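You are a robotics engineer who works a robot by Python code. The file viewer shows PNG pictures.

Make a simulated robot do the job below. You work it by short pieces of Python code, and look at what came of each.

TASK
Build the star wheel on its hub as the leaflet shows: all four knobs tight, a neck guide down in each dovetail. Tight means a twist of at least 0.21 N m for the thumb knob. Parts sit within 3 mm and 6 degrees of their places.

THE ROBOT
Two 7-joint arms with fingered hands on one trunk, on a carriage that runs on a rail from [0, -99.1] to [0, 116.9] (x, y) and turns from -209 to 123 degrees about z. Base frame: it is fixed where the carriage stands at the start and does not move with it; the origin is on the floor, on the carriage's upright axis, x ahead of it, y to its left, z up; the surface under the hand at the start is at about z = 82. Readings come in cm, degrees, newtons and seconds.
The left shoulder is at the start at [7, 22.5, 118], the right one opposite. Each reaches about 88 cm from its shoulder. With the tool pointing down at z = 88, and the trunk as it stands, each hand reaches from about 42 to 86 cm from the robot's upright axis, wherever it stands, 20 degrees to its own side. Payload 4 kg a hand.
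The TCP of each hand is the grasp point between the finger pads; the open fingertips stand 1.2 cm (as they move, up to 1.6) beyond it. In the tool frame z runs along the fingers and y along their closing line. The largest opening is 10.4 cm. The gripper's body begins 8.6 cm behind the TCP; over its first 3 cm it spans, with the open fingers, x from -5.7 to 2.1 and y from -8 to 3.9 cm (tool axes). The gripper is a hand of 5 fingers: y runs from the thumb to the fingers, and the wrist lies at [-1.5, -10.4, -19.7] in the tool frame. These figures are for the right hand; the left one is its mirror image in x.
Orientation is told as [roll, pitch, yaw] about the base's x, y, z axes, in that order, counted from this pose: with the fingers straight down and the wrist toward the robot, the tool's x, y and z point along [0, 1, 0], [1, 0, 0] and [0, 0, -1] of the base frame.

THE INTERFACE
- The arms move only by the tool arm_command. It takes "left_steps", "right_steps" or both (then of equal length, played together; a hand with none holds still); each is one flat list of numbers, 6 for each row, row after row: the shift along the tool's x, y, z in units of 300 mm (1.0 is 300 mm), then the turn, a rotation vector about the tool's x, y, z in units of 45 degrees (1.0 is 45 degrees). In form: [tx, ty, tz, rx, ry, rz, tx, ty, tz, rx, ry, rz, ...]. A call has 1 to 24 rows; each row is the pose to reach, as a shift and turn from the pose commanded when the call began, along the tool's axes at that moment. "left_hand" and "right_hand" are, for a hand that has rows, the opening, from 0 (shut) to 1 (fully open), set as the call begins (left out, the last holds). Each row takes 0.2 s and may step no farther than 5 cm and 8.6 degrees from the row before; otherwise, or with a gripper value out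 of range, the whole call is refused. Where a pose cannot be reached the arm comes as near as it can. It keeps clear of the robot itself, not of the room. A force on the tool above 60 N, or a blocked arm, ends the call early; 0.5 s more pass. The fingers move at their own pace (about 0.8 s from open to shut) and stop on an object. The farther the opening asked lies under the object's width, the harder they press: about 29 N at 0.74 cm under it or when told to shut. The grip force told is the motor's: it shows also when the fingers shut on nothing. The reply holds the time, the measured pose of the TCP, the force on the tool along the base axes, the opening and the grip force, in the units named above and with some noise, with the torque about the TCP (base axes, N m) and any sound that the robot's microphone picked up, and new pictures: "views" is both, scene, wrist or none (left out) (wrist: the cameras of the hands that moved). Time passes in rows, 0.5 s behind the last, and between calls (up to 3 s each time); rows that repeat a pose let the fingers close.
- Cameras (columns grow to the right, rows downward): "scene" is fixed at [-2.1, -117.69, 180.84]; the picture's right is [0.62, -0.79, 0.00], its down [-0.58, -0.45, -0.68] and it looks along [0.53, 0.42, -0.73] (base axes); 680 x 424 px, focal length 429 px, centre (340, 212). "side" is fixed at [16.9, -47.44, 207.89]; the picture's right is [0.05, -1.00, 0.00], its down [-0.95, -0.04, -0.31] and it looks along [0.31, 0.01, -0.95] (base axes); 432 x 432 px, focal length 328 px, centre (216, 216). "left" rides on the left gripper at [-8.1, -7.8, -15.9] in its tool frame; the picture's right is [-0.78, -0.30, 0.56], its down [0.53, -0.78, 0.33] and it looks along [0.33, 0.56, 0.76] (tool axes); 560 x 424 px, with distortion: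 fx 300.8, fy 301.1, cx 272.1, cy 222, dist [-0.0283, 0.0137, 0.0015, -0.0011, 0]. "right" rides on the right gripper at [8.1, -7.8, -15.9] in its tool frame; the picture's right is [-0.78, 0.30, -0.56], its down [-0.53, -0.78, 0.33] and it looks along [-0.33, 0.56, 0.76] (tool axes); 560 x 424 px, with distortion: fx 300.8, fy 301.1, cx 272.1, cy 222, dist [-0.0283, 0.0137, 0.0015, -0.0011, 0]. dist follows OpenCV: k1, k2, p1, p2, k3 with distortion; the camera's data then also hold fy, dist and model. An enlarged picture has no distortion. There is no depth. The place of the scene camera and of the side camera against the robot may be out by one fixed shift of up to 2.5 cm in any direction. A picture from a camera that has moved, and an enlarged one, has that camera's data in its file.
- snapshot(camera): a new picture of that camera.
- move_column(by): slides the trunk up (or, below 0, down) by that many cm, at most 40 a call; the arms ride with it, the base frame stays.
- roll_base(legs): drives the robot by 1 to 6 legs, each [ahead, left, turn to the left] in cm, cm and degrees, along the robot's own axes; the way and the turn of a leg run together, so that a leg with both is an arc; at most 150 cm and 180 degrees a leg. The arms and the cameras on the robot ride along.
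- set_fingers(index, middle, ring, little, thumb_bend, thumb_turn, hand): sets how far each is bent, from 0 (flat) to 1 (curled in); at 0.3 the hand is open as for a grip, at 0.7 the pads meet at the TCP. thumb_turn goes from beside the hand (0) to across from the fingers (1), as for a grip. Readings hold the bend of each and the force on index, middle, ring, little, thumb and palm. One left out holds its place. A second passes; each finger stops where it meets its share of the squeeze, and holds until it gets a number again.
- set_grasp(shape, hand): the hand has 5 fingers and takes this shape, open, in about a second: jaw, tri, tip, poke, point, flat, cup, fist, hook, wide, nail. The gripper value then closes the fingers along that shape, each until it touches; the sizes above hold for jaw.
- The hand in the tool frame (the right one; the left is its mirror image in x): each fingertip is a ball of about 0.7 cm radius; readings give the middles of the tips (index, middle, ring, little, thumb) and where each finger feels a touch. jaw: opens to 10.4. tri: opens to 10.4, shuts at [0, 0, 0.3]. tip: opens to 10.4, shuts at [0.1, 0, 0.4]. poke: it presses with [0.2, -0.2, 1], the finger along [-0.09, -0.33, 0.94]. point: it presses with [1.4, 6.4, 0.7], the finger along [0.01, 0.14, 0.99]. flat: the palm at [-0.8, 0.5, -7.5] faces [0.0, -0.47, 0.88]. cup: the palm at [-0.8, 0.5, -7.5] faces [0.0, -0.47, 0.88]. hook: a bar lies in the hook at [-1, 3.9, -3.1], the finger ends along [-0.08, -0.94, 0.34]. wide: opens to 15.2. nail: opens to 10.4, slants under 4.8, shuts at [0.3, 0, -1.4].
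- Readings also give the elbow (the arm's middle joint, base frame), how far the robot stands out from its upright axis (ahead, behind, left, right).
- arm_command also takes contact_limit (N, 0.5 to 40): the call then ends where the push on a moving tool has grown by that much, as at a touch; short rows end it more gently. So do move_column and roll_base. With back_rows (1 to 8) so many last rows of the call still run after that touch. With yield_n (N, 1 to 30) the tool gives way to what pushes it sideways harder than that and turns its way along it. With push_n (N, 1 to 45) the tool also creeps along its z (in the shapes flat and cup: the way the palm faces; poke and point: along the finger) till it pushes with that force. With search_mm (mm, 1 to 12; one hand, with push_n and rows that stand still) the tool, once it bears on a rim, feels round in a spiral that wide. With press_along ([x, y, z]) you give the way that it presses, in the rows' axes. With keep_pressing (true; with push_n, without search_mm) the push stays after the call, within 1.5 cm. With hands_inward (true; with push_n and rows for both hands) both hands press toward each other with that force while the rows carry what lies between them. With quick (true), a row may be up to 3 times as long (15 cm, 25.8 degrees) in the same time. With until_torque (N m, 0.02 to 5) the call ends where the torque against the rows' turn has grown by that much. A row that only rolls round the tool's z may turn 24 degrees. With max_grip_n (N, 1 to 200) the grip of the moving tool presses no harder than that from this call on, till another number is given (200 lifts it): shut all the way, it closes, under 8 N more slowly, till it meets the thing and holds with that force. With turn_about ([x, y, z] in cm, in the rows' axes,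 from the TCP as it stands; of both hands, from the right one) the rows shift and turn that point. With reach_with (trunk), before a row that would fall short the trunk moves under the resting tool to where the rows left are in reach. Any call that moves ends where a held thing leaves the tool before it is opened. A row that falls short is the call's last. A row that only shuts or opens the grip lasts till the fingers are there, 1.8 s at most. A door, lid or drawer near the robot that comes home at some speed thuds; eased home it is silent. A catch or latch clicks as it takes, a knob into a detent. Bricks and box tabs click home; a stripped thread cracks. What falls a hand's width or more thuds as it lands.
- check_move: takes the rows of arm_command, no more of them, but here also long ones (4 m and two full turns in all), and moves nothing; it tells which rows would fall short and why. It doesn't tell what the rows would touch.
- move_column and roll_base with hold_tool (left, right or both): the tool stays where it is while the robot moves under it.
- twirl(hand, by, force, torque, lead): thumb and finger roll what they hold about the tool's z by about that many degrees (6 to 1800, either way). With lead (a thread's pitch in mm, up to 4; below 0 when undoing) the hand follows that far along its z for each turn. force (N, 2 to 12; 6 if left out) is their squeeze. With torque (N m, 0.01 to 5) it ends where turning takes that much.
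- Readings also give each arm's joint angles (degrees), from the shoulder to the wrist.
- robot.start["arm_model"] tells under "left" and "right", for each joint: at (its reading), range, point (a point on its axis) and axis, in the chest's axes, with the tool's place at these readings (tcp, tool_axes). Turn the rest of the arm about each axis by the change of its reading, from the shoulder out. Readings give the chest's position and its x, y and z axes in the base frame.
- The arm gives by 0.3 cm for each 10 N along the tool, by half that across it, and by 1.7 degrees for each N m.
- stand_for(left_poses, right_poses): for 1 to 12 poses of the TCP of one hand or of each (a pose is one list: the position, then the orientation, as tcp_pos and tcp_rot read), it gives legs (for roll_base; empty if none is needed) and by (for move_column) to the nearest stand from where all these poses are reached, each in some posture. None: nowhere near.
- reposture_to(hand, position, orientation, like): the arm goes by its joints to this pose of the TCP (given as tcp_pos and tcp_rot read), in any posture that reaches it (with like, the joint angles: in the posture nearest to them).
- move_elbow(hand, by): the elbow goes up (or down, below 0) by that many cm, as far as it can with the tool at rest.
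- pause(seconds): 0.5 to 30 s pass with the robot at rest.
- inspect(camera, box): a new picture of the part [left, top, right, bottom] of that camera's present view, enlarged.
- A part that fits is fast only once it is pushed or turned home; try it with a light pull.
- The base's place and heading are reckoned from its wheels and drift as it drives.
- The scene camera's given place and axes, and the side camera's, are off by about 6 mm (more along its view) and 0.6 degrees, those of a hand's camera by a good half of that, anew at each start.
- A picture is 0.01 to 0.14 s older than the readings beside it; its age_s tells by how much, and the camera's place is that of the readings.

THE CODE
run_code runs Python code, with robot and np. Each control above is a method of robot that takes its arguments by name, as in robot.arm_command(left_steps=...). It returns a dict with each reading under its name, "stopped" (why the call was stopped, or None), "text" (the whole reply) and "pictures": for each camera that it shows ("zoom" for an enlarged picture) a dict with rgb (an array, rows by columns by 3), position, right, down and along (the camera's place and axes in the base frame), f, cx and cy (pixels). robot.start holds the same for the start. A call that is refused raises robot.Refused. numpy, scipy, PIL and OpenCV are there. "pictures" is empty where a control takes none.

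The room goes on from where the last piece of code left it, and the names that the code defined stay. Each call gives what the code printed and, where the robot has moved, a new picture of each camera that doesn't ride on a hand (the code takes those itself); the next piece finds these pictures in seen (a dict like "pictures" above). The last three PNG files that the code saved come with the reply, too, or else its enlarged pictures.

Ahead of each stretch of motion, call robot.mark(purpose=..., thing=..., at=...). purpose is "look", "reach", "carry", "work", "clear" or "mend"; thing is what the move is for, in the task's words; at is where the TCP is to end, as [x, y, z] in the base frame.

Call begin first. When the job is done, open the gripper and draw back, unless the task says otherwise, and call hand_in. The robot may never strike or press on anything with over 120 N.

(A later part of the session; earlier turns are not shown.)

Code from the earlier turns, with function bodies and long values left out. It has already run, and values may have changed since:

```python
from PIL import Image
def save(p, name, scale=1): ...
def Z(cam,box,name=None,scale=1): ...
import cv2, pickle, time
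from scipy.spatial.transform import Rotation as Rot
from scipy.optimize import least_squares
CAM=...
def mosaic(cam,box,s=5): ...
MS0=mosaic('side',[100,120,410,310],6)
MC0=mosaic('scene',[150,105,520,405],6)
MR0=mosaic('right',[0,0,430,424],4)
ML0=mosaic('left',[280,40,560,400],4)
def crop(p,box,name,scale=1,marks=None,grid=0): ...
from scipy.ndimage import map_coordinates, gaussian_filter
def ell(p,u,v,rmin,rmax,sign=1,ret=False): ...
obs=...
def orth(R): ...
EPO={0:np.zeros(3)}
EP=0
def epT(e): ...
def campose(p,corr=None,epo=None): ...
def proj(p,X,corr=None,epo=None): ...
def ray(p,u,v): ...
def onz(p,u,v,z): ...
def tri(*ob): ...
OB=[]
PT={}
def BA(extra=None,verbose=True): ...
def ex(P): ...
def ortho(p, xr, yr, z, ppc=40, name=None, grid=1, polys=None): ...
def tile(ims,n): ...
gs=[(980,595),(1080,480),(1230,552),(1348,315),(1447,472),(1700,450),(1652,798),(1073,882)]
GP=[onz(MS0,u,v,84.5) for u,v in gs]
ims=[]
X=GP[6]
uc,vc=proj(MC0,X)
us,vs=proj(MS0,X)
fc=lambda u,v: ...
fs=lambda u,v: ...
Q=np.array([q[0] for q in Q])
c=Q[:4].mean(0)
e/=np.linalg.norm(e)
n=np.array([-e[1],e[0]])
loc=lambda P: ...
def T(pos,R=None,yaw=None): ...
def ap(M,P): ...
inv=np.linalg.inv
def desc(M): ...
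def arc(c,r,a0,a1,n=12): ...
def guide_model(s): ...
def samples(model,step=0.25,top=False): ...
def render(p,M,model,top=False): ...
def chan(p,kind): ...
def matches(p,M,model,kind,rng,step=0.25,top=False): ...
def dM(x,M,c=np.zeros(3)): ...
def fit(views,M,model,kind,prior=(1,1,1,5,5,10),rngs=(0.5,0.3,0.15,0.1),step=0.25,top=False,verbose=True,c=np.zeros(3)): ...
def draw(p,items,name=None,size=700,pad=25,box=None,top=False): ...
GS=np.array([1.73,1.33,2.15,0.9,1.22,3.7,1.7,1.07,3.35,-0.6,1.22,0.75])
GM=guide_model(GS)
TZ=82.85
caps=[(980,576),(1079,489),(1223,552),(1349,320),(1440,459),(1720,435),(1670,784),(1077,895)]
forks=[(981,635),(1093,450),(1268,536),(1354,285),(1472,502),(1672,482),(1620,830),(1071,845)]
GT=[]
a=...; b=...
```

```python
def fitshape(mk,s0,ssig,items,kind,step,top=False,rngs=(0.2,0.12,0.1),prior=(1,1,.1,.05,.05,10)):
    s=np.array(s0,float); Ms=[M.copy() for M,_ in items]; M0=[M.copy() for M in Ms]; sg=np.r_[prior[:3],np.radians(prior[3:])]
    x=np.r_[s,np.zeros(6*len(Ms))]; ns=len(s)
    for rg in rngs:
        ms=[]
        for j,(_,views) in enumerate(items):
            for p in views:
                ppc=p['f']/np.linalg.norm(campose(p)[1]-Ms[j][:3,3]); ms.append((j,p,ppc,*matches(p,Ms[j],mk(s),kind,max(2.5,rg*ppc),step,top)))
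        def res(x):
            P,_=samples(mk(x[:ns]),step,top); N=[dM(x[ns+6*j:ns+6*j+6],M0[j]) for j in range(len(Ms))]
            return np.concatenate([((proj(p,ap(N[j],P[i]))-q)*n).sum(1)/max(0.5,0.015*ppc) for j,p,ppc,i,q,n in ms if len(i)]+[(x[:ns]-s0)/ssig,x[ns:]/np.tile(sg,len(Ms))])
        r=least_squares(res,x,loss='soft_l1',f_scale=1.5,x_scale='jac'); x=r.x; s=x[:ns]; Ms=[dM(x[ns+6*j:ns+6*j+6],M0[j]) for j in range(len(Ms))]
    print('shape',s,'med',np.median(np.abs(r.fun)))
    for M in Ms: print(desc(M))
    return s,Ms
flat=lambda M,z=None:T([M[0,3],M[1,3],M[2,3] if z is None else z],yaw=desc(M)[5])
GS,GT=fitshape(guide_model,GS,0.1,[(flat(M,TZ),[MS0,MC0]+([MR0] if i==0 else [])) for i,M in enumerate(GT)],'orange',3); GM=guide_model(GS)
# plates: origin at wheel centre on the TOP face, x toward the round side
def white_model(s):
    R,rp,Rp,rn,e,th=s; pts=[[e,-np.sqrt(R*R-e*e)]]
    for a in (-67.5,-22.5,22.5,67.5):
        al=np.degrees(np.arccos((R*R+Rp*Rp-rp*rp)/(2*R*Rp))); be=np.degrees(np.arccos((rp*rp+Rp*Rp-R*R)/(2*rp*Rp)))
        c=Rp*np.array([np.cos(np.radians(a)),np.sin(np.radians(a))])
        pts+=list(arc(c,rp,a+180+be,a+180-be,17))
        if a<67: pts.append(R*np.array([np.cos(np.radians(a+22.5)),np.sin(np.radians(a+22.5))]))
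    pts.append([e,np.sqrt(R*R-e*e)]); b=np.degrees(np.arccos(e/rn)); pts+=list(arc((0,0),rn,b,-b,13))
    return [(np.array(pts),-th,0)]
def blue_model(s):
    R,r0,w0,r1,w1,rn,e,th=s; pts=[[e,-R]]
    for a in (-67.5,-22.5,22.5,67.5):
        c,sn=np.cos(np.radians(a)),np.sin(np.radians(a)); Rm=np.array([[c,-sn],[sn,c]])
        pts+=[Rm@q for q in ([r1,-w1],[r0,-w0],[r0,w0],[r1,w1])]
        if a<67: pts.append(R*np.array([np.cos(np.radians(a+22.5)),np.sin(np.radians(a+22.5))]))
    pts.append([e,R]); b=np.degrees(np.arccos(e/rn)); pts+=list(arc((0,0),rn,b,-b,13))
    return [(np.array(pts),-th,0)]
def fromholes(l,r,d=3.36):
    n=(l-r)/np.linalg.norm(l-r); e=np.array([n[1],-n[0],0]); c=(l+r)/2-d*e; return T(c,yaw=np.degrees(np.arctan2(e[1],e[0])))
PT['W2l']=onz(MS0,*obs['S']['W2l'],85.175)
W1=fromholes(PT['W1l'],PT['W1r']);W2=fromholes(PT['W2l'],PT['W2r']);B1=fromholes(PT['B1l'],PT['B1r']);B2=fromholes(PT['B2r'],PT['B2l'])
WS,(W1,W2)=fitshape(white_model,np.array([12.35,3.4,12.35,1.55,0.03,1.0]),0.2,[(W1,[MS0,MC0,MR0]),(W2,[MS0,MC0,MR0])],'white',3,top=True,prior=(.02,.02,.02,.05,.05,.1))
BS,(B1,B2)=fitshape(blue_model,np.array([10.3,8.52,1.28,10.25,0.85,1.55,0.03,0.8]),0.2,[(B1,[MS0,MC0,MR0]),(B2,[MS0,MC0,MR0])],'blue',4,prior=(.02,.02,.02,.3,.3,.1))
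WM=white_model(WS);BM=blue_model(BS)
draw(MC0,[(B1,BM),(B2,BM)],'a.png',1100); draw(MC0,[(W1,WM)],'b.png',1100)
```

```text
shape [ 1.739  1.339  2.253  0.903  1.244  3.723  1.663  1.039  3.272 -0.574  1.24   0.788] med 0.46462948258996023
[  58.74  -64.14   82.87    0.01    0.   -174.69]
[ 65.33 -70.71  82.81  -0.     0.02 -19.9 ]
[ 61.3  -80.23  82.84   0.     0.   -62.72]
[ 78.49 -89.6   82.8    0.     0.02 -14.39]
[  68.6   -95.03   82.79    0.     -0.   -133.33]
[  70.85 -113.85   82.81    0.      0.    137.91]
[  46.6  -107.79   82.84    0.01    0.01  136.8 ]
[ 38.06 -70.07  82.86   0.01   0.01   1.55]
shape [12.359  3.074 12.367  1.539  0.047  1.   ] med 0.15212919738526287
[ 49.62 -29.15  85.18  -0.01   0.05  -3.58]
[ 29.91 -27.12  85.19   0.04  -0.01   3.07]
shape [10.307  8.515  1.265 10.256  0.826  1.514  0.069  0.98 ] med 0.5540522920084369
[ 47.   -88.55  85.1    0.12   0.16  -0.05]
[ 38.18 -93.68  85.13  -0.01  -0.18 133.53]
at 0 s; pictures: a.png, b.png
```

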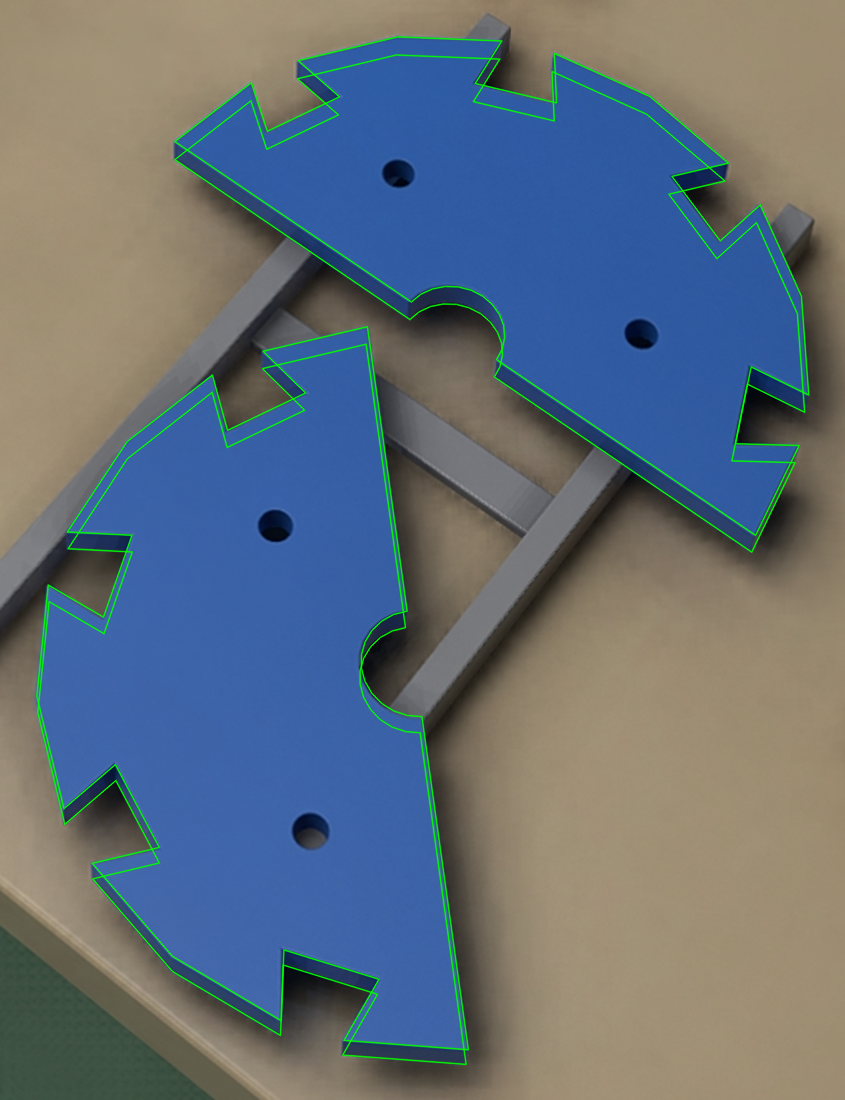

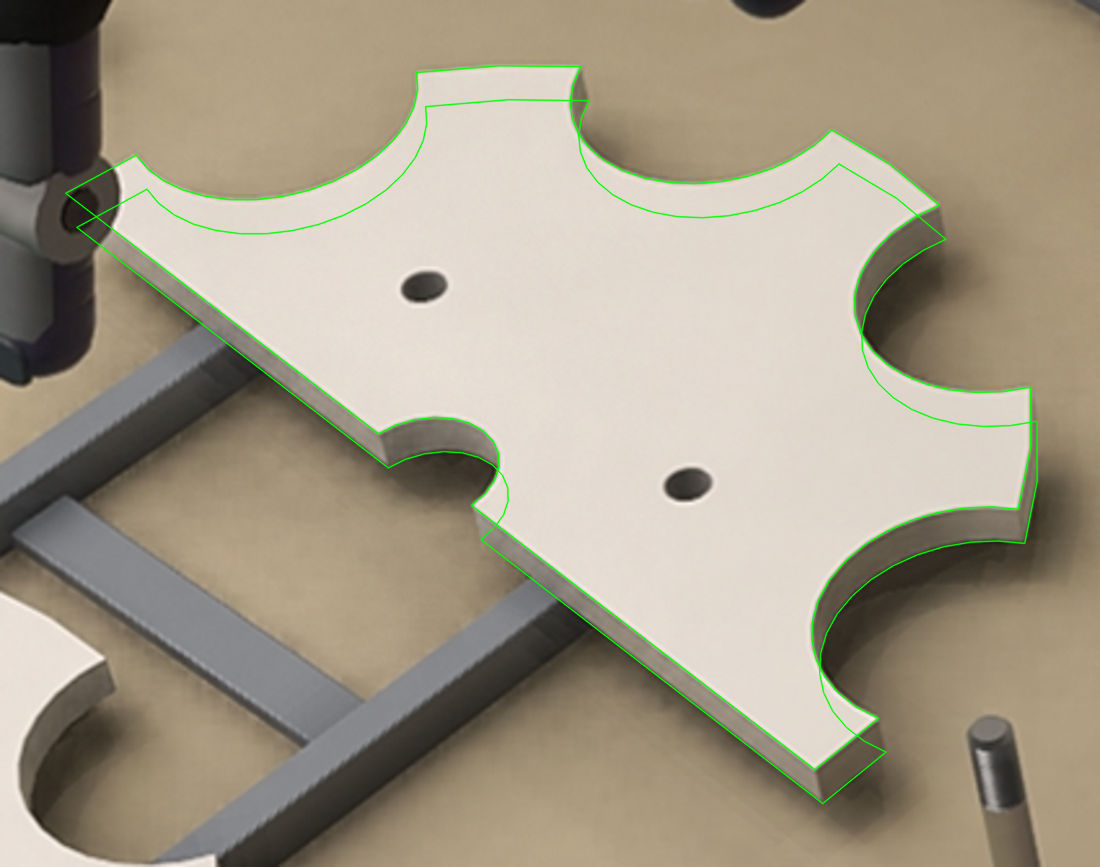

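```python
R0m=np.array([[0,1,0],[1,0,0],[0,0,-1.]]).T
def RR(roll=0,pitch=0,yaw=0): return Rot.from_euler('xyz',[roll,pitch,yaw],degrees=True).as_matrix()@R0m
def rpy(R): return Rot.from_matrix(R@R0m.T).as_euler('xyz',degrees=True)
def P6(M): return np.r_[M[:3,3],rpy(M[:3,:3])].round(2)
AM=robot.start['arm_model']
def fk(h,q,chest,allp=False):
    m=AM[h]; M=np.eye(4); J=[]
    for i in range(7):
        a=np.array(m['axis'][i]); a=a/np.linalg.norm(a); p=np.array(m['point'][i])
        J.append((ap(chest@M,p),(chest@M)[:3,:3]@a))
        th=np.radians(q[i]-m['at'][i]); K=np.array([[0,-a[2],a[1]],[a[2],0,-a[0]],[-a[1],a[0],0]]); Rr=np.eye(3)+np.sin(th)*K+(1-np.cos(th))*K@K
        N=np.eye(4); N[:3,:3]=Rr; N[:3,3]=p-Rr@p; M=M@N
    E=chest@M@TOOL0[h]
    return (E,J) if allp else E
TOOL0={h:T(AM[h]['tcp'],orth(np.array(AM[h]['tool_axes']).T)) for h in AM}
LIM={h:np.array(AM[h]['range']) for h in AM}
def ik(h,G,q0,chest,it=60,ns=0.15):
    q=np.array(q0,float); lo,hi=LIM[h].T; mid=(lo+hi)/2; rg=(hi-lo)/2
    for k in range(it):
        E,J=fk(h,q,chest,True); e=np.r_[G[:3,3]-E[:3,3],20*Rot.from_matrix(G[:3,:3]@E[:3,:3].T).as_rotvec()]
        Jm=np.array([np.r_[np.cross(a,E[:3,3]-p),20*a] for p,a in J]).T
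        u=(q-mid)/rg; w=1/(1+30*np.maximum(np.abs(u)-0.85,0)/0.15); Jw=Jm*w
        Ji=(w[:,None]*Jw.T)@np.linalg.inv(Jw@Jw.T+0.3*np.eye(6))
        g=-ns*u**5*(k<it-15); dq=Ji@e+(np.eye(7)-Ji@Jm)@g
        dq*=min(1,0.25/np.abs(dq).max()); q=np.clip(q+np.degrees(dq),lo,hi)
    E=fk(h,q,chest); return q,np.linalg.norm(G[:3,3]-E[:3,3]),np.degrees(Rot.from_matrix(G[:3,:3]@E[:3,:3].T).magnitude())
def interp(A,B,t):
    M=np.eye(4); M[:3,3]=A[:3,3]*(1-t)+B[:3,3]*t; M[:3,:3]=Rot.from_rotvec(t*Rot.from_matrix(B[:3,:3]@A[:3,:3].T).as_rotvec()).as_matrix()@A[:3,:3]; return M
def ang(A,B): return np.degrees(Rot.from_matrix(B[:3,:3]@A[:3,:3].T).magnitude())
def track(h,ways,q0,chest,show=True):
    q=np.array(q0,float); A=fk(h,q,chest); out=[]
    for B in ways:
        n=int(max(np.linalg.norm(B[:3,3]-A[:3,3])/6,ang(A,B)/15))+1; w=0
        for t in (np.arange(n)+1)/n:
            q,ep,er=ik(h,interp(A,B,t),q,chest,22 if t<1 else 40); w=max(w,ep+er/5)
        A=B; out.append(q)
        if show: print(P6(B),q.round(0),'err %.1f'%w,'elbow',fk(h,q,chest,True)[1][3][0].round(0))
    return out
def G(x,y,z,yaw=0,roll=0,pitch=0): return T([x,y,z],RR(roll,pitch,yaw))
ST=robot.start
for by,bz in ((-58,130),):
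    ch=T([0,by,bz],yaw=0); print(by,bz)
    track('left',[G(54,-52,95,-20),G(54,-52,84,-20),G(63,-43,84,-20),G(44.6,-45,84,-10),G(56.6,-29.6,85),G(54,-59,102),G(54,-59,90),G(37,-27,85),G(40,-45,102,-90),G(40,-59,102,-179),G(40,-59,90,-179),G(60.7,-52.8,90,-60),G(73.8,-10.9,90),G(78.8,-13.5,90),G(83.7,-19.4,84)],ST['left_joint angles'],ch)
    track('right',[G(58.7,-64,84,95),G(38,-70,84,91),G(53,-88.5,85),G(53,-59,99),G(34,-89.4,85,133.5),G(41,-59,99,179),G(70.8,-113.8,84,48),G(78.5,-89.6,84,75)],ST['right_joint angles'],ch)
print(onz(MC0,2220,1480,82.8),onz(MC0,2060,1795,82.8))
s=robot.start['pictures']['scene']; s['cam']='scene'; s2=robot.start['pictures']['side']; s2['cam']='side'
print(tri((s,(617,241)),(s2,(425,125))),onz(s,617,241,110),onz(s,533,424,110),onz(s2,402,165,0))
```

```text
-58 130
[ 54. -52.  95.   0.   0. -20.] [ 65.  36. -87. 108.  36. -64.  61.] err 0.0 elbow [ 33. -17. 118.]
[ 54. -52.  84.   0.   0. -20.] [ 50.  32. -83.  95.  23. -56.  57.] err 0.0 elbow [ 30. -19. 111.]
[ 63. -43.  84.   0.   0. -20.] [ 52.  34. -76.  79.  40. -43.  35.] err 0.0 elbow [ 30. -18. 112.]
[ 44.6 -45.   84.    0.    0.  -10. ] [ 30.  44. -70. 116.   9. -66.  65.] err 0.0 elbow [ 20. -13. 108.]
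[ 56.6 -29.6  85.    0.    0.    0. ] [ 37.  52. -62.  96.  29. -51.  53.] err 0.0 elbow [ 21. -10. 113.]
[ 54. -59. 102.   0.   0.   0.] [ 66.  19. -77. 105.  32. -93.  77.] err 0.0 elbow [ 37. -26. 117.]
[ 54. -59.  90.   0.   0.   0.] [ 56.  18. -84.  96.  21. -81.  80.] err 0.0 elbow [ 34. -27. 112.]
[ 37. -27.  85.   0.   0.   0.] [ 24.  77. -75. 126.   2. -49.  85.] err 0.0 elbow [ 11.  -3. 121.]
[ 40. -45. 102.   0.   0. -90.] [ 60.  58. -70. 122.  93. -61. -34.] err 0.0 elbow [ 24.  -8. 121.]
[  40.  -59.  102.    0.    0. -179.] [  80.   13.  -92.   87.  117.  -95. -104.] err 0.0 elbow [ 40. -30. 124.]
[  40.  -59.   90.    0.    0. -179.] [  68.   10.  -94.   77.  105.  -91. -112.] err 0.0 elbow [ 38. -32. 117.]
[ 60.7 -52.8  90.    0.    0.  -60. ] [ 57.  28. -72.  77.  73. -49. -19.] err 0.0 elbow [ 33. -21. 114.]
[ 73.8 -10.9  90.    0.    0.    0. ] [ 62.  33. -52.  25.  73. -42. -19.] err 0.0 elbow [ 33. -18. 117.]
[ 78.8 -13.5  90.    0.    0.    0. ] [ 69.  22. -51.   7.  74. -36. -27.] err 2.3 elbow [ 37. -24. 120.]
[ 83.7 -19.4  84.    0.    0.    0. ] [ 65.  16. -62.   7.  77. -24. -17.] err 6.9 elbow [ 37. -28. 117.]
[ 58.7 -64.   84.    0.    0.   95. ] [-66. 147.  38.  86. 164. -20. -94.] err 29.3 elbow [ 34. -98. 140.]
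[ 38. -70.  84.   0.   0.  91.] [-66. 147.  20. 114.  76.   9.  -8.] err 24.9 elbow [ 34. -98. 140.]
[ 53.  -88.5  85.    0.    0.    0. ] [-66. 147.   6. 104. 164.  30. -18.] err 12.9 elbow [ 34. -99. 140.]
[ 53. -59.  99.   0.   0.   0.] [-66. 147.  31. 119. 164.  42. -28.] err 16.8 elbow [ 34. -98. 140.]
[ 34.  -89.4  85.    0.    0.  133.5] [ -66.  140.    7.  103.  164.  -38. -149.] err 11.7 elbow [  32. -102.  139.]
[ 41. -59.  99.   0.   0. 179.] [ -66.  147.   55.  102.  138.  -64. -121.] err 18.2 elbow [ 34. -98. 141.]
[  70.8 -113.8   84.     0.     0.    48. ] [-66. 130.  33.  53. 164. -29. -86.] err 33.6 elbow [  28. -106.  138.]
[ 78.5 -89.6  84.    0.    0.   75. ] [-66. 147.  37.  52. 164. -34. -93.] err 39.3 elbow [ 34. -98. 140.]
[  62.839 -123.008   82.8  ] [  47.08  -123.155   82.8  ]
(array([  98.776, -129.505,   94.46 ]), array([1.866, 1.866])) [  83.067 -128.283  110.   ] [  34.687 -127.901  110.   ] [ 129.3   -173.555    0.   ]
at 0 s; pictures: none, as the robot has not moved
```

```python
ch=T([0,-58,130],yaw=0); q=np.array(ST['right_joint angles']); A=fk('right',q,ch); print(P6(A))
for t in np.linspace(0.1,1,10):
    q,ep,er=ik('right',interp(A,G(58.7,-64,84,95),t),q,ch,40); print(q.round(0),round(ep,2),round(er,2),fk('right',q,ch,True)[1][3][0].round(0))
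r=robot.stand_for(left_poses=[[54,-52,84,0,0,-20],[37,-27,85,0,0,0],[40,-59,90,0,0,-179],[56.6,-29.6,85,0,0,0]],right_poses=[[58.7,-64,84,0,0,95],[38,-70,84,0,0,91],[53,-88.5,85,0,0,0],[41,-59,99,0,0,179]])
print(r)
```

```text
[  38.04 -107.58  126.55    0.01    0.05   -0.01]
[-15.  74.  52. 120.  86. -92.   9.] 0.0 0.0 [   6. -114.  122.]
[-16.  76.  42. 122.  87. -81.   5.] 0.0 0.0 [   6. -114.  123.]
[-13.  81.  25. 122.  89. -68.   1.] 0.0 0.0 [   8. -114.  125.]
[-22. 105.  13. 120. 101. -38.  -7.] 0.0 0.0 [  12. -113.  138.]
[-44. 116.  23. 116. 111. -25. -18.] 0.0 0.0 [  19. -111.  140.]
[-54. 132.  22. 109. 145. -14. -52.] 0.0 0.0 [  27. -105.  142.]
[-66. 139.  30. 101. 155. -16. -68.] 0.62 0.78 [  32. -102.  139.]
[-66. 147.  32.  94. 164. -17. -80.] 7.57 8.59 [ 34. -98. 140.]
[-66. 147.  36.  90. 164. -19. -87.] 16.02 17.65 [ 34. -98. 140.]
[-66. 147.  38.  86. 164. -20. -94.] 24.09 26.2 [ 34. -98. 140.]
{'stopped': None, 'text': 'legs: [[-0.01, -60.02, 0.0]]\nby: 0.0', 'legs': [[-0.01, -60.02, 0.0]], 'by': 0.0, 'pictures': {}}
at 0 s; pictures: scene, side
```

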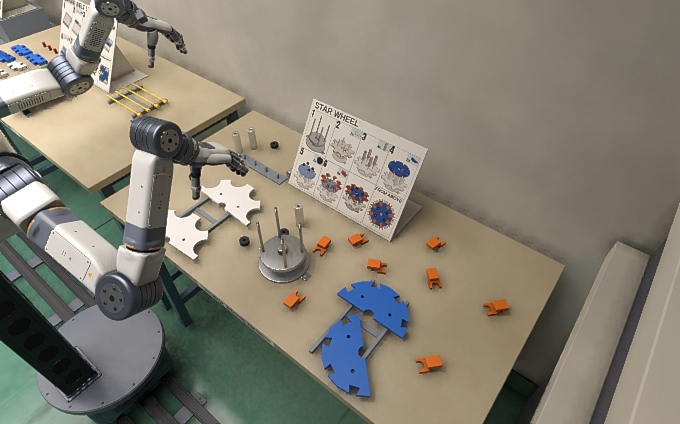

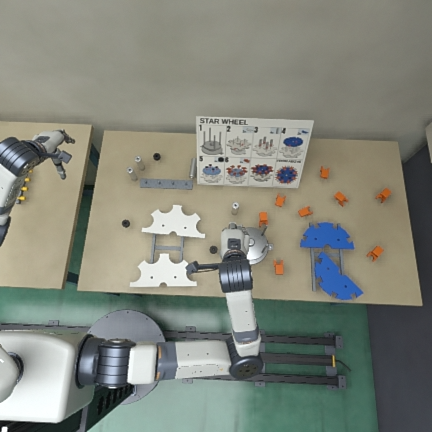

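```python
LOG=[]
def upd(r):
    global S
    if 'left_tcp_pos' in r: S=r; LOG.append({k:v for k,v in r.items() if k not in('pictures','text')})
    return r
def pose(h,r=None):
    r=r or S; return T(r[h+'_tcp_pos'],RR(*r[h+'_tcp_rot']))
def W(M): A,b=epT(EPO[EP]); return T(b,A)@M      # odometry -> world
def O(M): A,b=epT(EPO[EP]); return inv(T(b,A))@M
def chest(): return T(S['chest position'],orth(np.array(S['chest axes']).T))
S=robot.start
robot.mark(purpose='reach',thing='hub',at=[62.4,-57.4,130.5])
r=upd(robot.roll_base(legs=[[0,-57,0]])); print(r['stopped'])
r=upd(robot.move_column(by=10)); print(r['text'])
EP=1; EPO[1]=np.zeros(3)
```

```text
None
time: 5.8
left_tcp_pos: [62.43, -58.53, 130.52]
left_tcp_rot: [0.0, 0.0, -0.5]
left_contact_force: [-0.1, 0.0, 0.2]
left_torque: [-0.01, -0.01, 0.02]
left_gripper_width: 10.36
left_gripper_force: 0.0
left_shape: jaw
left_bend: [0.3, 0.3, 0.3, 0.3, 0.3, 0.97]
left_finger forces: [0.1, 0.0, 0.0, 0.0, 0.0, 0.0]
left_fingertips: [[-0.55, 5.77, 0.31], [1.13, 5.83, 0.42], [2.78, 5.99, -0.07], [4.3, 5.69, -1.88], [0.0, -5.92, 0.2]]
left_joint angles: [85.4, -2.4, -37.3, 75.5, 28.4, -115.2, 41.2]
left_elbow: [41.08, -38.18, 126.91]
right_tcp_pos: [37.67, -107.45, 124.48]
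right_tcp_rot: [0.0, 0.0, -0.4]
right_contact_force: [-0.4, -0.1, 0.1]
right_torque: [0.0, 0.02, -0.01]
right_gripper_width: 10.38
right_gripper_force: 0.0
right_shape: jaw
right_bend: [0.3, 0.3, 0.3, 0.3, 0.3, 0.97]
right_finger forces: [0.1, 0.0, 0.0, 0.0, 0.0, 0.1]
right_fingertips: [[0.59, 5.85, 0.27], [-1.19, 5.87, 0.39], [-2.81, 5.89, -0.01], [-4.26, 5.78, -1.9], [0.01, -5.82, 0.17]]
right_joint angles: [4.3, 71.0, 46.9, 115.1, 80.5, -107.9, 11.3]
right_elbow: [8.24, -112.54, 118.45]
trunk travel left (down, up): [-77.5, 16.5]
robot x, y, heading: [-0.23, -57.64, -0.4]
stands out: [70.1, 22.8, 196.5, 63.7]
chest position: [0.06, -57.57, 127.88]
chest axes: [[1.0, -0.0089, -0.0004], [0.0089, 1.0, 0.0001], [0.0004, -0.0001, 1.0]]
at 6 s; pictures: scene, side
```

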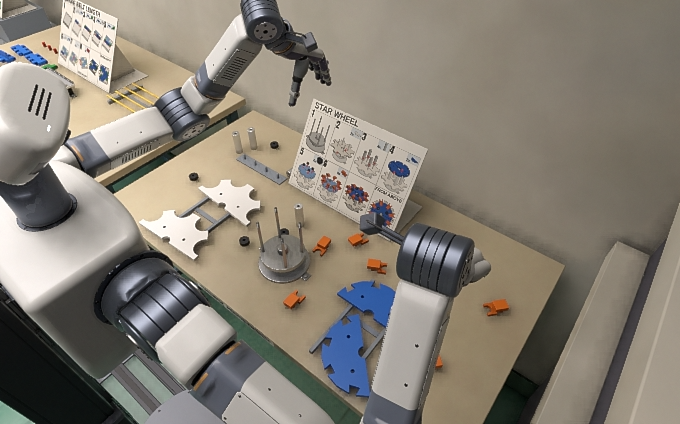

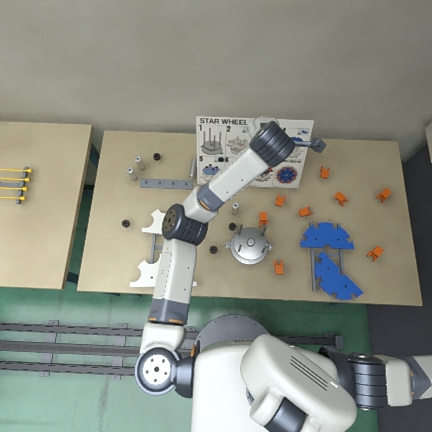

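```python
def brief(h,r=None):
    r=r or S
    print(h,'t',r['time'],'stop',r['stopped'],'pos',r[h+'_tcp_pos'],r[h+'_tcp_rot'],'F',r[h+'_contact_force'],'Tq',r[h+'_torque'],'w',r[h+'_gripper_width'],'g',r[h+'_gripper_force'])
    print('   bend',r[h+'_bend'],'ff',r[h+'_finger forces'],'q',r[h+'_joint angles'],'elb',r[h+'_elbow'])
    print('   tips',r[h+'_fingertips'])
robot.mark(purpose='reach',thing='knob',at=[54.2,-52,84])
r=upd(robot.set_grasp(shape='tip',hand='left')); brief('left')
r=upd(robot.set_grasp(shape='tri',hand='right')); brief('right')
def shot(cam,box=None,s=4):
    W_,H_=CAM[cam][:2]
    p=mosaic(cam,box or [0,0,W_,H_],s); p['ep']=EP; p['S']={k:v for k,v in S.items() if k not in('pictures','text')}; return p
ML1=shot('left',None,3); MR1=shot('right',None,3)
save(ML1,'a.png',0.8); save(MR1,'b.png',0.8)
HC=shot('scene',[230,0,345,112],6); save(HC,'c.png',1.5)
```

```text
left t 6.7 stop None pos [62.5, -58.61, 130.53] [0.0, 0.0, -0.5] F [-0.1, 0.4, 0.4] Tq [0.02, -0.01, 0.0] w 10.31 g 0.0
   bend [0.31, 0.9, 0.92, 0.92, 0.3, 0.97] ff [0.1, 0.0, 0.0, 0.0, 0.0, 0.0] q [85.4, -2.4, -37.3, 75.4, 28.4, -115.2, 41.2] elb [41.08, -38.18, 126.91]
   tips [[-0.09, 5.8, 0.27], [0.91, -0.38, -4.32], [2.57, -0.83, -5.03], [3.51, -1.01, -5.42], [0.0, -5.92, 0.2]]
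right t 7.6 stop None pos [37.58, -107.43, 124.5] [0.0, 0.0, -0.4] F [-1.0, 0.1, -0.1] Tq [0.01, 0.0, -0.04] w 10.21 g 0.1
   bend [0.31, 0.3, 0.92, 0.92, 0.3, 0.97] ff [0.1, 0.0, 0.0, 0.0, 0.0, 0.0] q [4.3, 71.1, 46.9, 115.1, 80.5, -107.9, 11.4] elb [8.24, -112.54, 118.45]
   tips [[0.82, 5.81, 0.26], [-0.91, 5.97, 0.44], [-2.55, -0.71, -4.93], [-3.65, -1.0, -5.51], [0.01, -5.82, 0.17]]
at 8 s; pictures: scene, side, a.png, b.png, c.png
```

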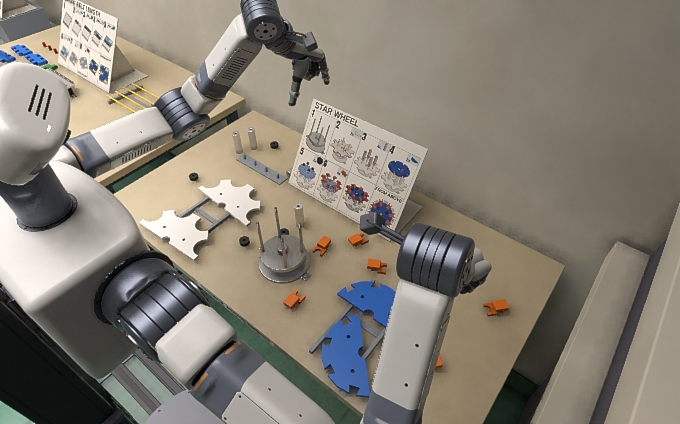

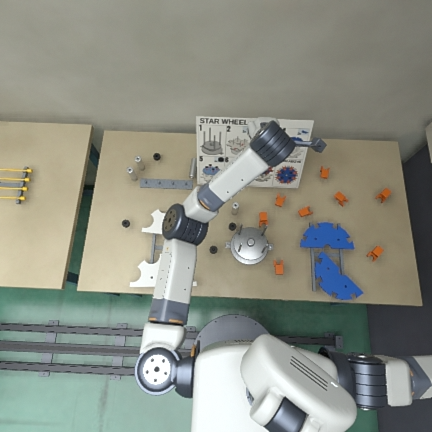

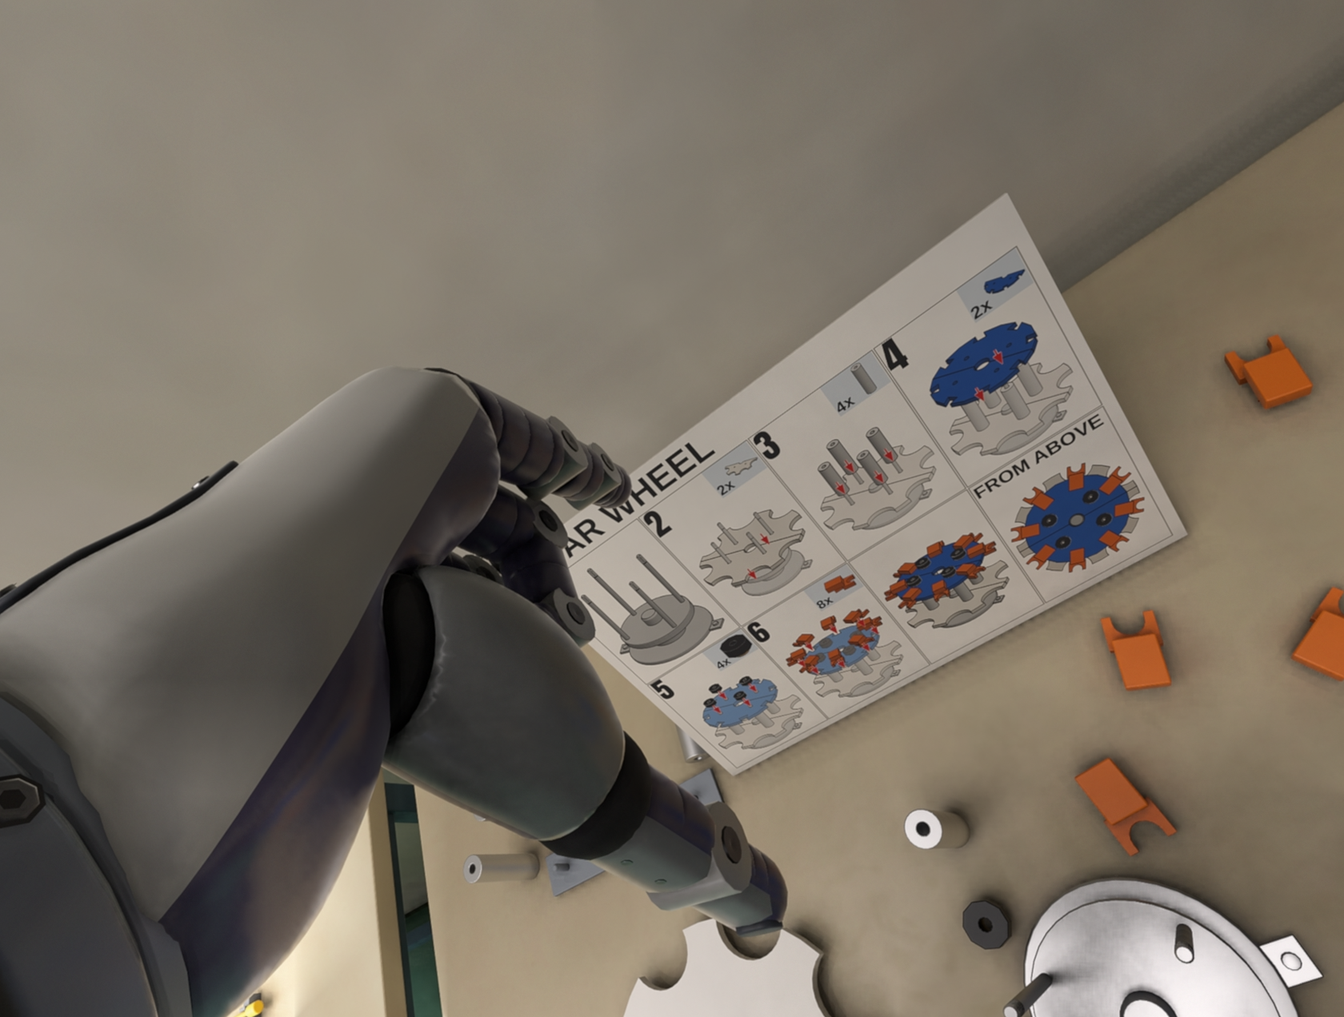

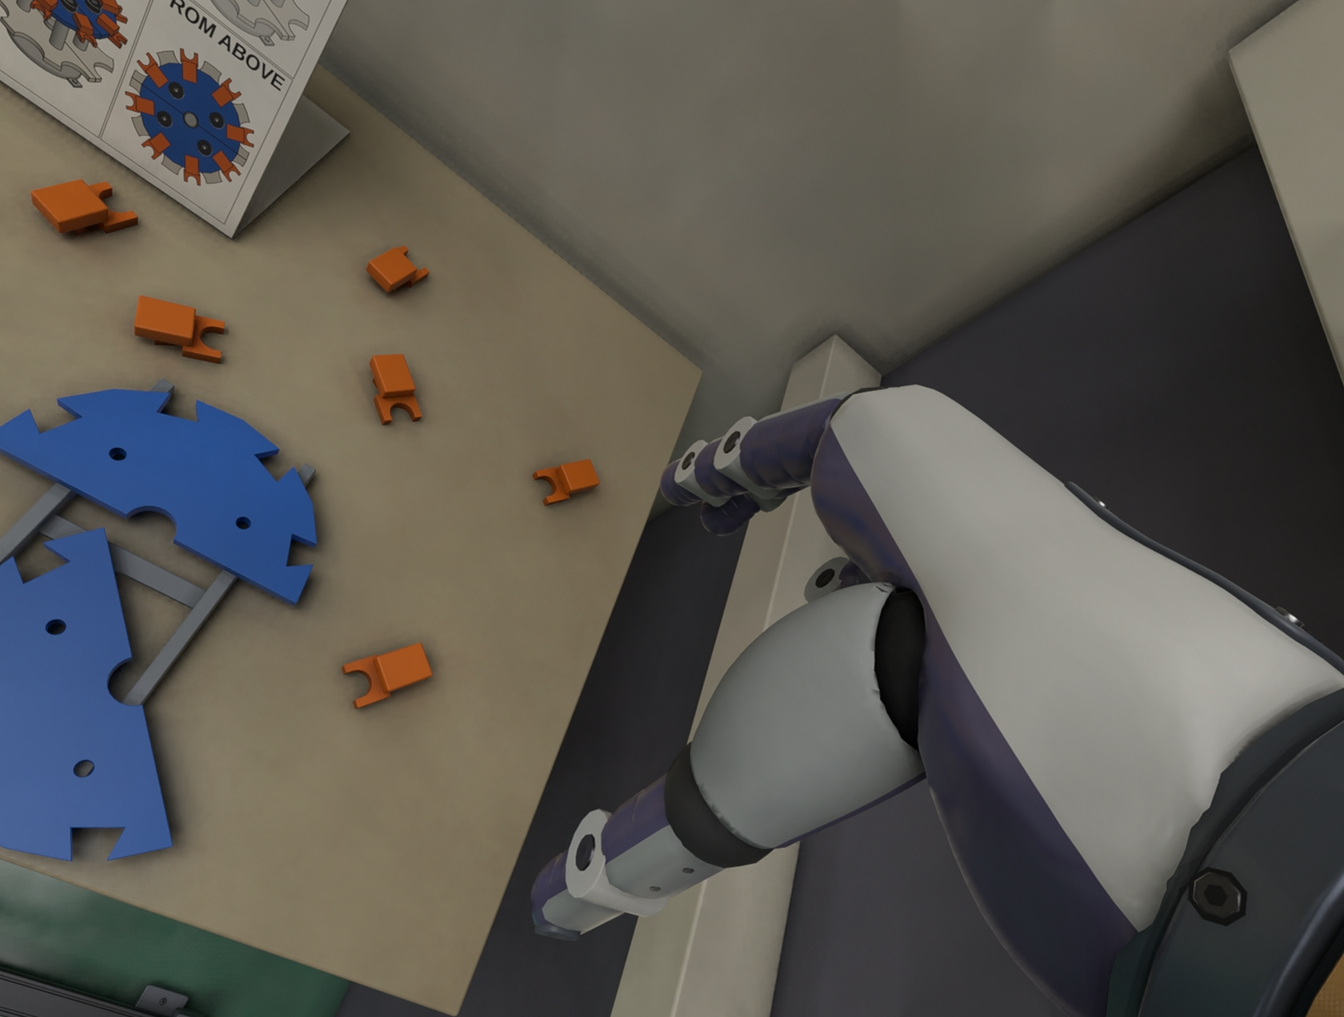

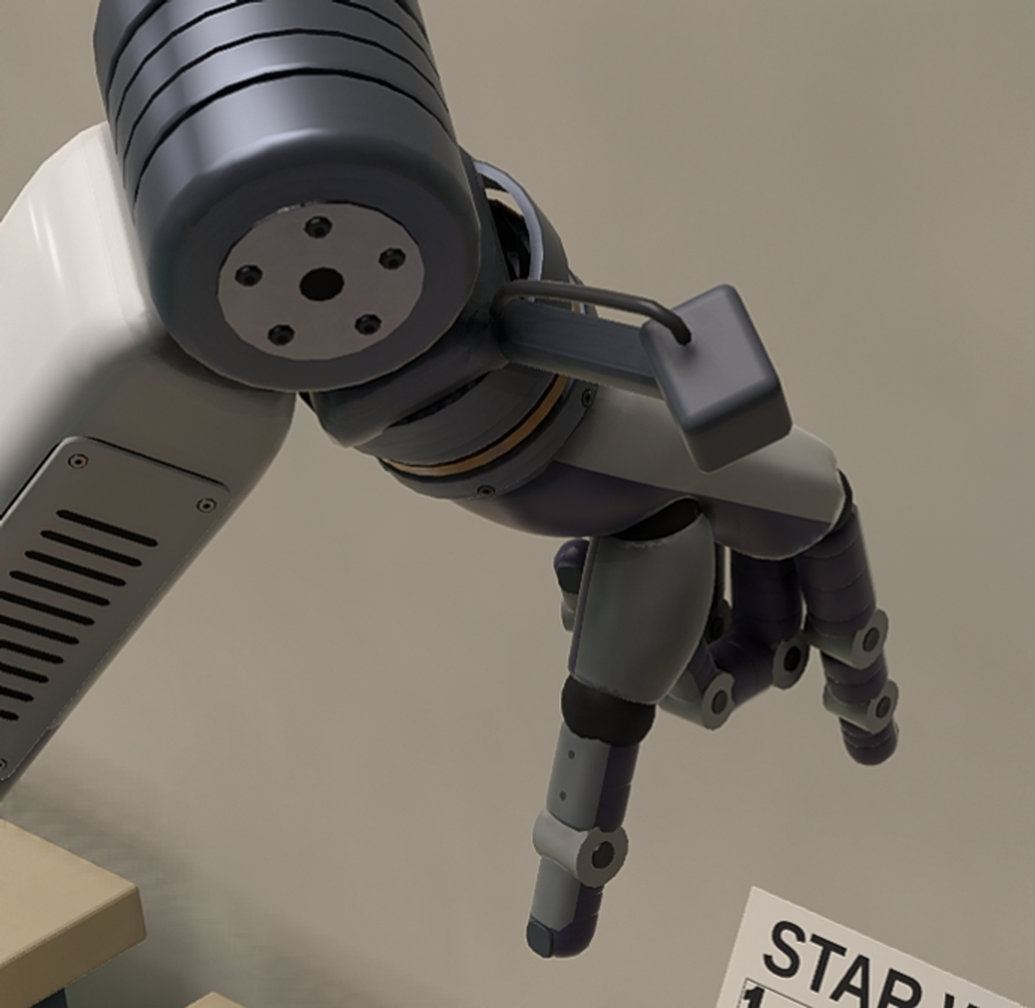

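```python
def addobs(p,d,sig=0.4,rad=0.47):
    p['sig']=sig
    for k,uv in d.items():
        X=PT[k]; pr=proj(p,X); r0=rad*p['f']/np.linalg.norm(X-campose(p)[1])
        if uv is None: uv=pr
        H_,W_=p['rgb'].shape[:2]
        if not(r0*1.5<uv[0]<W_-r0*1.5 and r0*1.5<uv[1]<H_-r0*1.5): print(k,'out'); continue
        e,ax,rs=ell(p,uv[0],uv[1],0.3*r0,1.6*r0,1,True); ok=rs<0.3+0.01*r0 and 0.75<ax[0]/r0<1.6
        print(k,'off',(np.array(e)-pr).round(1),'ax',(ax/r0).round(2),round(rs,2),'ok' if ok else 'REJECT')
        if ok: OB.append((p,k,np.array(e)))
addobs(ML1,{'S1':(922/.8,829/.8),'K2':(986/.8,925/.8),'S2':(473/.8,869/.8)})
addobs(MR1,{'B1l':(117.5/.8,454/.8),'B1r':(243/.8,523/.8),'B2l':(56/.8,627/.8)})
for p,uv in((MS0,(585,386)),(MC0,(831,468)),(MR0,(730,491))): pass
for p,uv in((MS0,(1284,4)),(MC0,(1668,264.5)),(ML1,(1007/.8,193/.8))): OB.append((p,'leafTR',np.array(uv)))
BA(ex)
```

```text
S1 off [ 6.1 -5.2] ax [1.3  1.11] 0.08 ok
K2 off [ 6.8 -5.4] ax [1.43 1.21] 0.11 ok
S2 off [ 3.7 -1.8] ax [1.16 0.66] 0.09 ok
B1l off [17.3  8.9] ax [1.49 1.15] 0.12 ok
B1r off [15.7  7.8] ax [1.32 1.09] 0.07 ok
B2l off [20.2  8.7] ax [1.5  1.32] 0.15 ok
cost 10.65347908423075 shift [0.368 0.423 0.958]
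scene [ 0.813  0.051 -0.156] [ 0.063 -1.144 -1.639]
side [0.045 0.293 0.218] [-0.734 -0.717 -0.102]
left [-0.117 -0.066  0.12 ] [0.148 0.087 0.053]
right [-0.064  0.06  -0.095] [ 0.055 -0.094 -0.059]
epoch 1 [0.105 0.638] -0.13119658802708278
B1l [ 50.363 -84.391  85.05 ] [0.29 0.38 0.4 ] [('si', 0.1), ('sc', 0.1), ('ri', 0.1)]
B1r [ 50.348 -93.119  85.053] [0.3  0.42 0.4 ] [('si', 0.1), ('sc', 0.1), ('ri', 0.0), ('ri', 0.1)]
B2l [ 38.994 -88.437  85.064] [0.29 0.39 0.39] [('si', 0.0), ('sc', 0.0), ('ri', 0.0), ('ri', 0.0)]
B2r [ 32.662 -94.448  85.051] [0.31 0.42 0.4 ] [('si', 0.0), ('sc', 0.0)]
K1 [ 44.663 -45.044  84.562] [0.24 0.24 0.37] [('si', 0.2), ('sc', 0.2), ('ri', 0.1)]
K2 [ 54.297 -52.123  84.553] [0.25 0.26 0.38] [('sc', 0.2), ('ri', 0.0), ('le', 0.2)]
K3 [ 83.798 -19.37   84.565] [0.36 0.27 0.38] [('si', 0.1), ('sc', 0.1), ('ri', 0.0), ('le', 0.1)]
K4 [ 53.773 -10.048  84.567] [0.25 0.27 0.37] [('si', 0.1), ('le', 0.1)]
S1 [ 60.728 -52.856  91.091] [0.26 0.26 0.35] [('si', 0.1), ('sc', 0.2), ('ri', 0.1), ('le', 0.3)]
S2 [ 73.857 -10.862  91.093] [0.31 0.27 0.35] [('si', 0.1), ('sc', 0.0), ('le', 0.1), ('le', 0.2)]
S3 [ 78.882 -13.466  91.089] [0.33 0.27 0.35] [('si', 0.1), ('sc', 0.1), ('le', 0.0)]
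W1l [ 53.293 -25.023  85.047] [0.25 0.23 0.37] [('si', 0.1), ('sc', 0.1), ('ri', 0.0)]
W1r [ 52.748 -33.728  85.048] [0.24 0.23 0.37] [('si', 0.1), ('sc', 0.0), ('ri', 0.1)]
W2r [ 33.481 -31.298  85.047] [0.24 0.23 0.37] [('si', 0.1), ('sc', 0.1)]
leafTR [ 87.056 -78.84  108.944] [0.36 0.39 0.29] [('si', 0.2), ('sc', 0.1), ('le', 0.1)]
at 8 s; pictures: none, as the robot has not moved
```

```python
Hi=inv(W(pose('left')))
for n,a,b in [('iDIP',(883,705),(609,467)),('iPIP',(871,639),(571,440)),('mPIP',(791,659),(548,521)),('mDIP',(720,701),(576,615)),('tIP',(602,853),(731,843)),('screw',(587,398),(13,798)),('tnail',(540,937),(760,928)),('tMCP',(640,715),(600,810))]:
    X,e=tri((HC,np.array(a)/1.5),(ML1,np.array(b)/0.8)); print(n,ap(Hi,X),e)
def onplane(p,uv,M,axis,val):
    t,d=ray(p,*uv); Mi=inv(M); t=ap(Mi,t); d=Mi[:3,:3]@d; return t+d*(val-t[axis])/d[axis]
Hm=W(pose('left'))
for n,a,x in [('knuckle top',(838,455),-1),('palm under knuckle',(790,558),-1.5),('heel',(560,535),-1),('heel2',(450,500),0),('thumb base',(660,520),-1),('thumb tip',(565,955),0),('idx tip',(870,763),0),('cam1',(722,286),-9.5),('cam2',(708,470),-9.5),('cam3',(793,425),-9),('cam4',(640,325),-9),('wristcap',(322,285),-4.5),('mDIPlow',(712,728),0.5)]:
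    print(n,onplane(HC,np.array(a)/1.5,Hm,0,x))
print(ap(Hi,fk('left',S['left_joint angles'],W(chest()),True)[1][5][0]),P6(fk('left',S['left_joint angles'],chest())))
```

```text
iDIP [-1.257  5.223 -1.482] [0.081 0.081]
iPIP [-1.608  4.504 -3.786] [0.003 0.003]
mPIP [ 0.141  3.406 -3.103] [0.002 0.002]
mDIP [-0.064  0.411 -3.302] [0.041 0.041]
tIP [-1.279 -5.272 -2.158] [0.007 0.007]
screw [ -1.844  -5.185 -13.638] [0.015 0.015]
tnail [-0.232 -6.613 -0.072] [0.01 0.01]
tMCP [-1.607 -4.544 -5.841] [0.45 0.45]
knuckle top [-1.     4.124 -8.569]
palm under knuckle [-1.5    1.678 -7.043]
heel [ -1.     -5.537 -10.306]
heel2 [  0.     -7.867 -11.723]
thumb base [-1.    -2.248 -9.384]
thumb tip [ 0.    -5.583  1.045]
idx tip [0.    6.226 1.028]
cam1 [ -9.5    -8.934 -19.49 ]
cam2 [ -9.5    -9.609 -15.998]
cam3 [ -9.     -6.439 -15.615]
cam4 [ -9.    -10.783 -19.219]
wristcap [ -4.5   -14.787 -20.115]
mDIPlow [ 0.5    0.726 -2.224]
[  1.506 -10.433 -19.642] [ 62.52 -58.59 130.43   0.05   0.03  -0.47]
at 8 s; pictures: none, as the robot has not moved
```

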